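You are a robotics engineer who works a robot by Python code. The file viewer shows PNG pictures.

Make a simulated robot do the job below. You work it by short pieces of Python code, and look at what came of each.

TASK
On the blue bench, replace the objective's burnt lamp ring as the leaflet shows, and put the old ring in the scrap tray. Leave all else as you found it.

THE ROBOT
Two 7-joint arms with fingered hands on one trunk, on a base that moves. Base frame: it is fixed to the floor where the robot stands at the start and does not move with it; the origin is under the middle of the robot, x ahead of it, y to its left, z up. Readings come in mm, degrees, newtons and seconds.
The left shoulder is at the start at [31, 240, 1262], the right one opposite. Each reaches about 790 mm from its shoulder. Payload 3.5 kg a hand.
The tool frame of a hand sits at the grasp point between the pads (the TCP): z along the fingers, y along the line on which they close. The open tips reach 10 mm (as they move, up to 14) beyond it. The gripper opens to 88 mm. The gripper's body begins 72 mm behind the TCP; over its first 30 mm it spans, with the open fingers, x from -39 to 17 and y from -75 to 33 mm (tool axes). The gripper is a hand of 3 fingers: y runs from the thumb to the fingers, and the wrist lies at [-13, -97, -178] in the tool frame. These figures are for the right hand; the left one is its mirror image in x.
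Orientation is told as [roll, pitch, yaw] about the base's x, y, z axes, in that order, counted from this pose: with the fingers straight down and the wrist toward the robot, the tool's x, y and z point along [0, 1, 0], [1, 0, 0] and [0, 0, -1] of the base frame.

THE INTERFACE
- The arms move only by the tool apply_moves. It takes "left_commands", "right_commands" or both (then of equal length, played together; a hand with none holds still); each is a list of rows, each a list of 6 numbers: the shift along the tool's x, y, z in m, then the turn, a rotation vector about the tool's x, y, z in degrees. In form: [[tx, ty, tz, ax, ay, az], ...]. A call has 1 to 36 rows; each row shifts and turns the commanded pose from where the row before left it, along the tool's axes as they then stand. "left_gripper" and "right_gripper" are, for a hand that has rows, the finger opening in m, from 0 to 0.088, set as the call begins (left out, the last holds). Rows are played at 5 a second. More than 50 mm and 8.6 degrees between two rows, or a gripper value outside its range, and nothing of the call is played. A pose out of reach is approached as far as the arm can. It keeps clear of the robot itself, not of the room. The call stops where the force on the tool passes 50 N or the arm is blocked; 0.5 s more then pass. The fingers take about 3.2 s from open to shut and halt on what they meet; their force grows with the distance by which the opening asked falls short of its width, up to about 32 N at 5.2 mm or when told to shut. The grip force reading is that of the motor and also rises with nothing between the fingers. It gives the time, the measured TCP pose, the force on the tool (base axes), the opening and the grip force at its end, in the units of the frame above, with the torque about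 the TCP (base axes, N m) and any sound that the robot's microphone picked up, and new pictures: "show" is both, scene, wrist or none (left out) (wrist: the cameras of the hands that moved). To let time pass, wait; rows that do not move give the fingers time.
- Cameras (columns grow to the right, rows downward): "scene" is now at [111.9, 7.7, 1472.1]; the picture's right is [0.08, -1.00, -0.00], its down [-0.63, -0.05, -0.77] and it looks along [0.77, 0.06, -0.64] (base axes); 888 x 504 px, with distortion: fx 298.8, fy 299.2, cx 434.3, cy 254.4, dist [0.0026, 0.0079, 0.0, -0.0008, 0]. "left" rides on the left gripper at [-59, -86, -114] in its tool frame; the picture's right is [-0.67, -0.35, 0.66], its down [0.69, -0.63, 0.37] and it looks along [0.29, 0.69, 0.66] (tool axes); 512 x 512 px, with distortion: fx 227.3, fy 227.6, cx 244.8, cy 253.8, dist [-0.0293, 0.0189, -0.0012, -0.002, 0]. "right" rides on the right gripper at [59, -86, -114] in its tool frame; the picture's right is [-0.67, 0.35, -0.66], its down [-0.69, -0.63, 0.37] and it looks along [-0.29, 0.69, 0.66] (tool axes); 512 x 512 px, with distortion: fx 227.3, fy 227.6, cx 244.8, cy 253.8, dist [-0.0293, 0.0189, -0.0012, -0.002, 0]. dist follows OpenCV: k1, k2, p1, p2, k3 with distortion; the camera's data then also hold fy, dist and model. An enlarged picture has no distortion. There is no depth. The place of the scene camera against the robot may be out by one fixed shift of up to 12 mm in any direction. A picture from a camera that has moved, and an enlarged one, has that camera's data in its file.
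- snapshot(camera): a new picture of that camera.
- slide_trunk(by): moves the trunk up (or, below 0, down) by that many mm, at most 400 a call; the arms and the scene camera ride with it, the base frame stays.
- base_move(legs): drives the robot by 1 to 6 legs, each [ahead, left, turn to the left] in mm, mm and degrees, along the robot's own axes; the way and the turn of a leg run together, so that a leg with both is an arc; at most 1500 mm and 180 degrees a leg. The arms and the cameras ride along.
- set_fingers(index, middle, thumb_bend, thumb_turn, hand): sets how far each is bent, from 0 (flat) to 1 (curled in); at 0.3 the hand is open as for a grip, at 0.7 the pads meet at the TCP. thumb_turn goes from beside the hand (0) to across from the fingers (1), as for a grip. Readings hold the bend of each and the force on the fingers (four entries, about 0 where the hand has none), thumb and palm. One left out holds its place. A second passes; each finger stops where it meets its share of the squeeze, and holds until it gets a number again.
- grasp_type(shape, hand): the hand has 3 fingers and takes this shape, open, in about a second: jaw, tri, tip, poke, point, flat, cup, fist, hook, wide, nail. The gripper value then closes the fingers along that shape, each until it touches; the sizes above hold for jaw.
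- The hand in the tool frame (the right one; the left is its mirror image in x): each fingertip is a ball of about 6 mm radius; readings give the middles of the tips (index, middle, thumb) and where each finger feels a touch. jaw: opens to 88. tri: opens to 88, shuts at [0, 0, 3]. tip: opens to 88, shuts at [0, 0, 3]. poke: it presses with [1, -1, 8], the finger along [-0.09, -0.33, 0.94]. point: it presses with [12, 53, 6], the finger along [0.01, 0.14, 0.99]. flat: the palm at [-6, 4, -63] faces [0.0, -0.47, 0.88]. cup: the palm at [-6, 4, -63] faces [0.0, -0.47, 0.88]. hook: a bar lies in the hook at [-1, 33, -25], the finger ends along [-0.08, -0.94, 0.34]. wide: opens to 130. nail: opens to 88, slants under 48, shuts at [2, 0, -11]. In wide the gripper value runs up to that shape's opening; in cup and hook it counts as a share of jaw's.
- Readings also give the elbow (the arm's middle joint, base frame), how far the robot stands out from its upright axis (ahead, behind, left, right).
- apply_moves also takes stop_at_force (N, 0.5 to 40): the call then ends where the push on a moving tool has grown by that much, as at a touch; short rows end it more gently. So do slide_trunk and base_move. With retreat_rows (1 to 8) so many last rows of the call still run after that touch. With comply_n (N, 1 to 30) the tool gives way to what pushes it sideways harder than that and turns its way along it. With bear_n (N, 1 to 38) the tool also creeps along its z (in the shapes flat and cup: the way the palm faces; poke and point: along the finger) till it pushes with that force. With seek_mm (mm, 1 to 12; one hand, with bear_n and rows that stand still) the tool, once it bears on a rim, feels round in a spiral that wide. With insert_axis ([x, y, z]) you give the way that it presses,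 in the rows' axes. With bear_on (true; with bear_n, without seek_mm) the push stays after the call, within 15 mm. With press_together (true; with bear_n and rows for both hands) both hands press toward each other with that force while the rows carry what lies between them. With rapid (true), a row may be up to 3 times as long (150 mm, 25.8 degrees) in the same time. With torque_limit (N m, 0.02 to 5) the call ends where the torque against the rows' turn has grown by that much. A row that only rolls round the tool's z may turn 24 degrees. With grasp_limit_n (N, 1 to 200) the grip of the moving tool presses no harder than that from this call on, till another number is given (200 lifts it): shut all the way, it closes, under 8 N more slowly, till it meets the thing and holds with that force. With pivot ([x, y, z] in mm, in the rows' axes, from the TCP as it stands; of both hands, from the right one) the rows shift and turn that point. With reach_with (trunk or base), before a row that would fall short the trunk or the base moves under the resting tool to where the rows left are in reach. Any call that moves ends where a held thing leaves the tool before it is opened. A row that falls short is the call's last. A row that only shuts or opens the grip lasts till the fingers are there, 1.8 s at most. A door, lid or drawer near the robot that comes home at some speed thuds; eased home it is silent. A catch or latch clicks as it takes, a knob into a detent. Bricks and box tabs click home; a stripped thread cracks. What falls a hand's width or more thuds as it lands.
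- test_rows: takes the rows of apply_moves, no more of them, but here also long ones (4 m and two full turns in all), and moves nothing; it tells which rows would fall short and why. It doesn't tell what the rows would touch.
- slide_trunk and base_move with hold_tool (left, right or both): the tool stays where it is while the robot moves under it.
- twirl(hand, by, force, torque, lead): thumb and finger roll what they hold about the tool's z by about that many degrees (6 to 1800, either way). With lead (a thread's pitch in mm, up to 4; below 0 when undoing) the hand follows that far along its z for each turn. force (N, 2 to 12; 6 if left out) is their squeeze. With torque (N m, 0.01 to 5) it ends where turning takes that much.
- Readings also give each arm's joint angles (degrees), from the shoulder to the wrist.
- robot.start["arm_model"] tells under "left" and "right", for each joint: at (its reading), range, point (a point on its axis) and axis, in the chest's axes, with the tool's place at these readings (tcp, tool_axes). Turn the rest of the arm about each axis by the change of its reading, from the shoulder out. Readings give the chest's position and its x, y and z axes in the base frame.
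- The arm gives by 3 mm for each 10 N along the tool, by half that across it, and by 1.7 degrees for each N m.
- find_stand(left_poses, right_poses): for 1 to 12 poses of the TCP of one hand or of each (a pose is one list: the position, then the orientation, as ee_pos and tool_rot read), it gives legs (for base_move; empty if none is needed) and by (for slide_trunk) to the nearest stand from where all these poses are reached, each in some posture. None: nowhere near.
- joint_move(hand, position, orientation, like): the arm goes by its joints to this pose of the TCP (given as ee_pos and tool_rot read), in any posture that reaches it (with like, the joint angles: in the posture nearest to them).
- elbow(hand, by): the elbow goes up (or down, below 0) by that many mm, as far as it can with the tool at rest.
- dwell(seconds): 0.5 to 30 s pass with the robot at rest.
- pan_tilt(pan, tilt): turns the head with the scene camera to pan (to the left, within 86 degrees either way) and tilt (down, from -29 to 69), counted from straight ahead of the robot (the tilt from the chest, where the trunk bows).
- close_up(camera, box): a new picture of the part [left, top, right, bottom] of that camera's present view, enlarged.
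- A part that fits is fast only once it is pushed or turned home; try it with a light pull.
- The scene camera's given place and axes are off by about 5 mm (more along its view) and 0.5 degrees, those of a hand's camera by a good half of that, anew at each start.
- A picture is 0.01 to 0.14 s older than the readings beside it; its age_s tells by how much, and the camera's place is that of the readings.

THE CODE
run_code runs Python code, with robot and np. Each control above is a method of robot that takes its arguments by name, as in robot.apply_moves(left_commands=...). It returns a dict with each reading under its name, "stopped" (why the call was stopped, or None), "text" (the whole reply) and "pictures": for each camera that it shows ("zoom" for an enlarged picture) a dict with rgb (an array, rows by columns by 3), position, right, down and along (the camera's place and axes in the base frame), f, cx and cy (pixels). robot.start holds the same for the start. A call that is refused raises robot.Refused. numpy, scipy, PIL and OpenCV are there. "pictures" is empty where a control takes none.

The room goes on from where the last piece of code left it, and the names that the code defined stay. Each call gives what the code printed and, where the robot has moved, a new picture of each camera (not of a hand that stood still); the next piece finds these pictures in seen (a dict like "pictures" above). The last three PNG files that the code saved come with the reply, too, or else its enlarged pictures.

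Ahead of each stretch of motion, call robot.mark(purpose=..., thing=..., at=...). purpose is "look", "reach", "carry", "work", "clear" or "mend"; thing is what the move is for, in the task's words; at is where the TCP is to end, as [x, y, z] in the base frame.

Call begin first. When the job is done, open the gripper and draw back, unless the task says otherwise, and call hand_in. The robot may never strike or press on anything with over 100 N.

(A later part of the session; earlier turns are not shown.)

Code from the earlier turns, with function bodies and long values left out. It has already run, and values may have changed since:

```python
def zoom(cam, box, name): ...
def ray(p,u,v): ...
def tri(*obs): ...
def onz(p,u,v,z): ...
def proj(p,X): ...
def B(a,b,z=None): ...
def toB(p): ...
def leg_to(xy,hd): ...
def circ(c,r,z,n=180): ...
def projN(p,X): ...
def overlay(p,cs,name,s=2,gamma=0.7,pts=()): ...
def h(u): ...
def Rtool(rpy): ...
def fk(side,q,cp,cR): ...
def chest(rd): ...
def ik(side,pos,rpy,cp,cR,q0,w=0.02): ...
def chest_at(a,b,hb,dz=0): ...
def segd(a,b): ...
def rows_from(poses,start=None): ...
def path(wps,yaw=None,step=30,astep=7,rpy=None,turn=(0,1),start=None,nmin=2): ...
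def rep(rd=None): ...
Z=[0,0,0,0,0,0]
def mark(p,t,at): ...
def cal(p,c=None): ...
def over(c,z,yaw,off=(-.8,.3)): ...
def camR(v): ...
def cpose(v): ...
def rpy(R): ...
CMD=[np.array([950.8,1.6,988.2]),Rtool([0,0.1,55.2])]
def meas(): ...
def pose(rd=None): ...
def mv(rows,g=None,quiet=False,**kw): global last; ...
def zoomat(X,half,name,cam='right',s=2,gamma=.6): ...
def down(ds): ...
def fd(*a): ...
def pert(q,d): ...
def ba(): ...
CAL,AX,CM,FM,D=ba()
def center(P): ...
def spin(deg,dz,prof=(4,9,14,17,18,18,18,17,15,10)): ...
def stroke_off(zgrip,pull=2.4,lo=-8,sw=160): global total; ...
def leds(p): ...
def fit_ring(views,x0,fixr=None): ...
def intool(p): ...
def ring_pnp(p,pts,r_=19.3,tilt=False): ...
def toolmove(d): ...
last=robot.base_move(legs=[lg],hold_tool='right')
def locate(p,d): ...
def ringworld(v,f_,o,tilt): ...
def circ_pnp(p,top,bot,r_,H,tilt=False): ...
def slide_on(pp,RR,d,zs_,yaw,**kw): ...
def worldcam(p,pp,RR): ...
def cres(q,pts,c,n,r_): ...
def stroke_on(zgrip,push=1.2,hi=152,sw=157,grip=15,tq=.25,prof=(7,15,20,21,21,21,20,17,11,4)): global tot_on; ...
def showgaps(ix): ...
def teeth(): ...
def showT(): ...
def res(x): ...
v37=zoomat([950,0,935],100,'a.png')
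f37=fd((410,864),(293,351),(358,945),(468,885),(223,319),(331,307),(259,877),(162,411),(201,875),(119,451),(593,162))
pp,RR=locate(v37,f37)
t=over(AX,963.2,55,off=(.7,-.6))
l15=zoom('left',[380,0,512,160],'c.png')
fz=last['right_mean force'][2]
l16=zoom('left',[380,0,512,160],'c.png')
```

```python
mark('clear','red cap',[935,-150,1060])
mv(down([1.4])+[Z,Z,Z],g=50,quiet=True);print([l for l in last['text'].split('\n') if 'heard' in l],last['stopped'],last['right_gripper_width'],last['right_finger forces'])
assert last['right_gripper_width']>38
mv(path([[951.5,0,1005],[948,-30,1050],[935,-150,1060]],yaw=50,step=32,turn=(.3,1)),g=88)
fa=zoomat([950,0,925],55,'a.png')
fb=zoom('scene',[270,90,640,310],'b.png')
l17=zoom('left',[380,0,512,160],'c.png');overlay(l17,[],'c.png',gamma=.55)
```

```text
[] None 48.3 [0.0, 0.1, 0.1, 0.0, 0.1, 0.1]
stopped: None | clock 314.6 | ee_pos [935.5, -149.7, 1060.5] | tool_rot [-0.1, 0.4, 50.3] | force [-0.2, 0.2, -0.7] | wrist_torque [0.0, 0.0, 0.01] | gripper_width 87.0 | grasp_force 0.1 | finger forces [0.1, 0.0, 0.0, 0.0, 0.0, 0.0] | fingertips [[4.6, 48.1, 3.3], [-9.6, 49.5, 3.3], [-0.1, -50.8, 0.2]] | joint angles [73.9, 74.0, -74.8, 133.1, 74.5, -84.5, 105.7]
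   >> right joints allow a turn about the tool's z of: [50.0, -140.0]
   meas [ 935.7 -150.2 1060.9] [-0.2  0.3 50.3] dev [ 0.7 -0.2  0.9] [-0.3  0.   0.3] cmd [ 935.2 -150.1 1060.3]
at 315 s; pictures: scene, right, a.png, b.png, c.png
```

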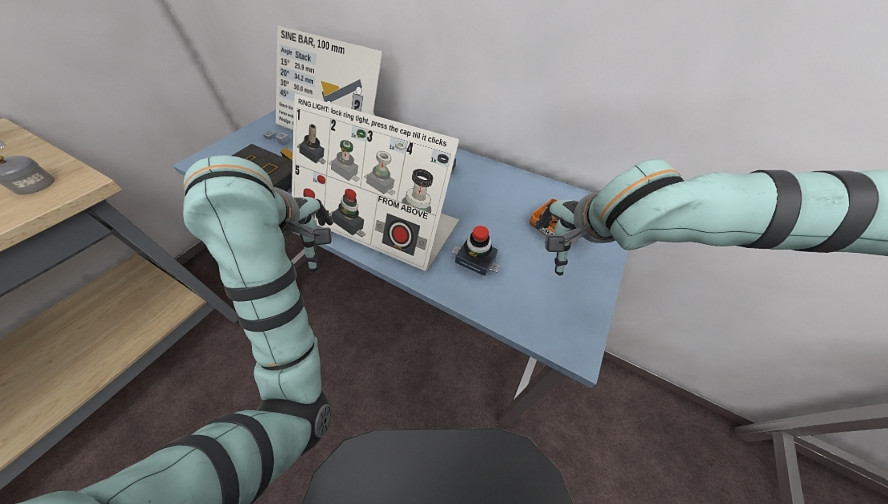

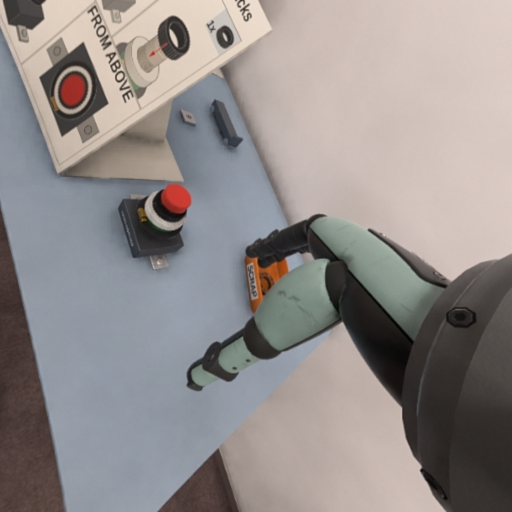

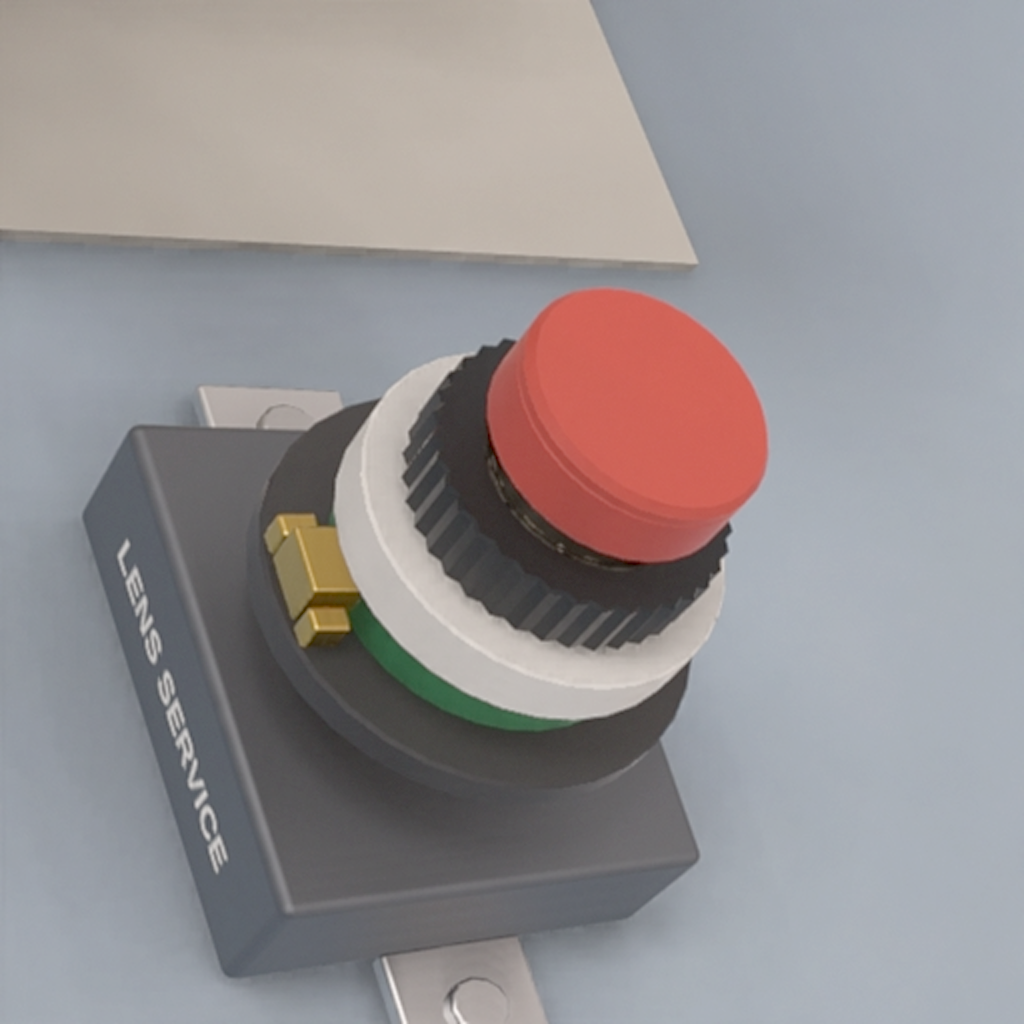

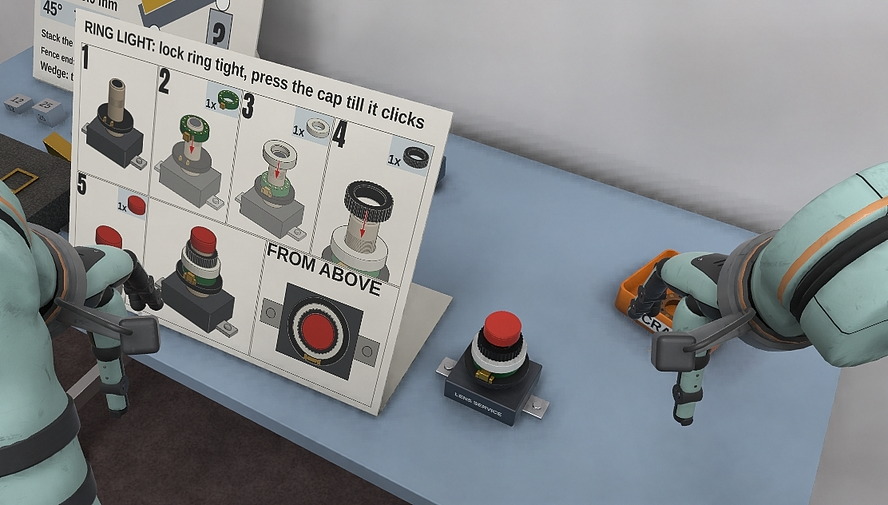

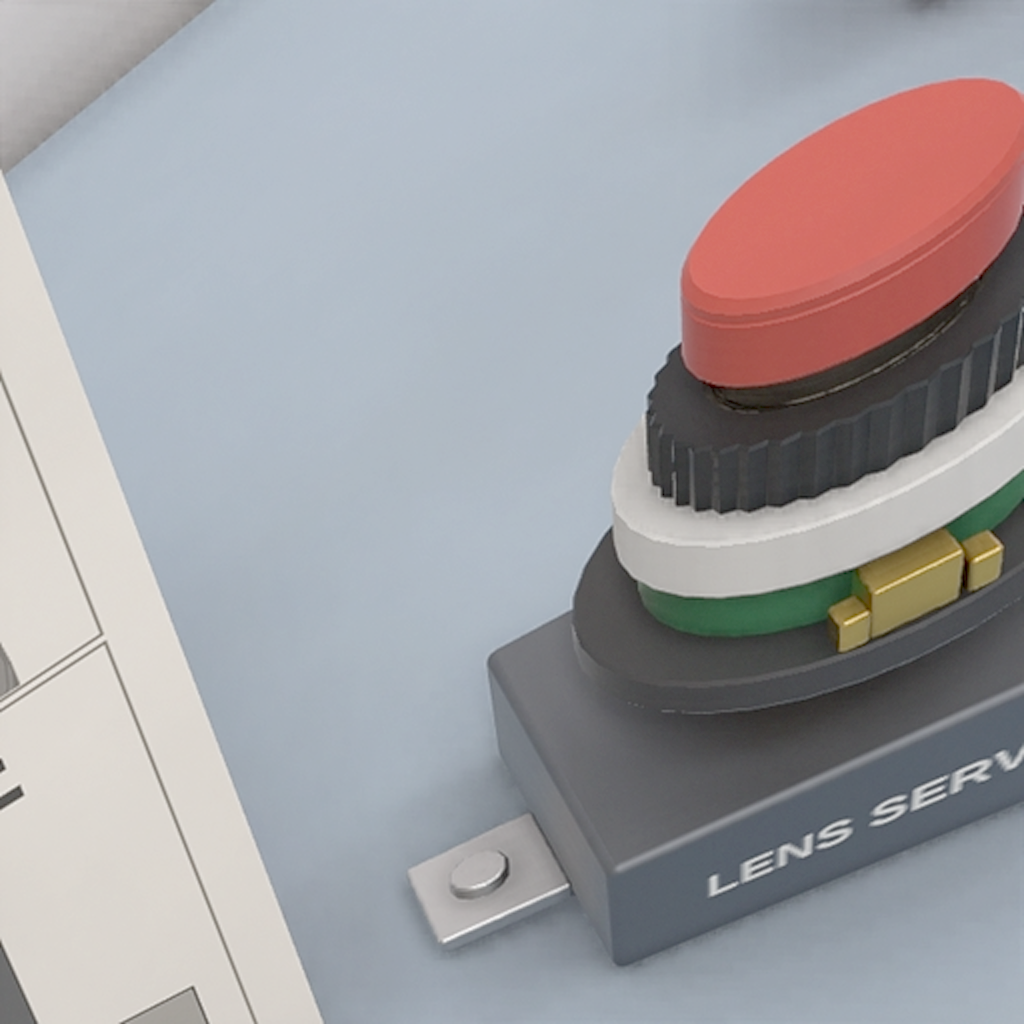

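Request:
hand_in()

```text
Handed in.
```

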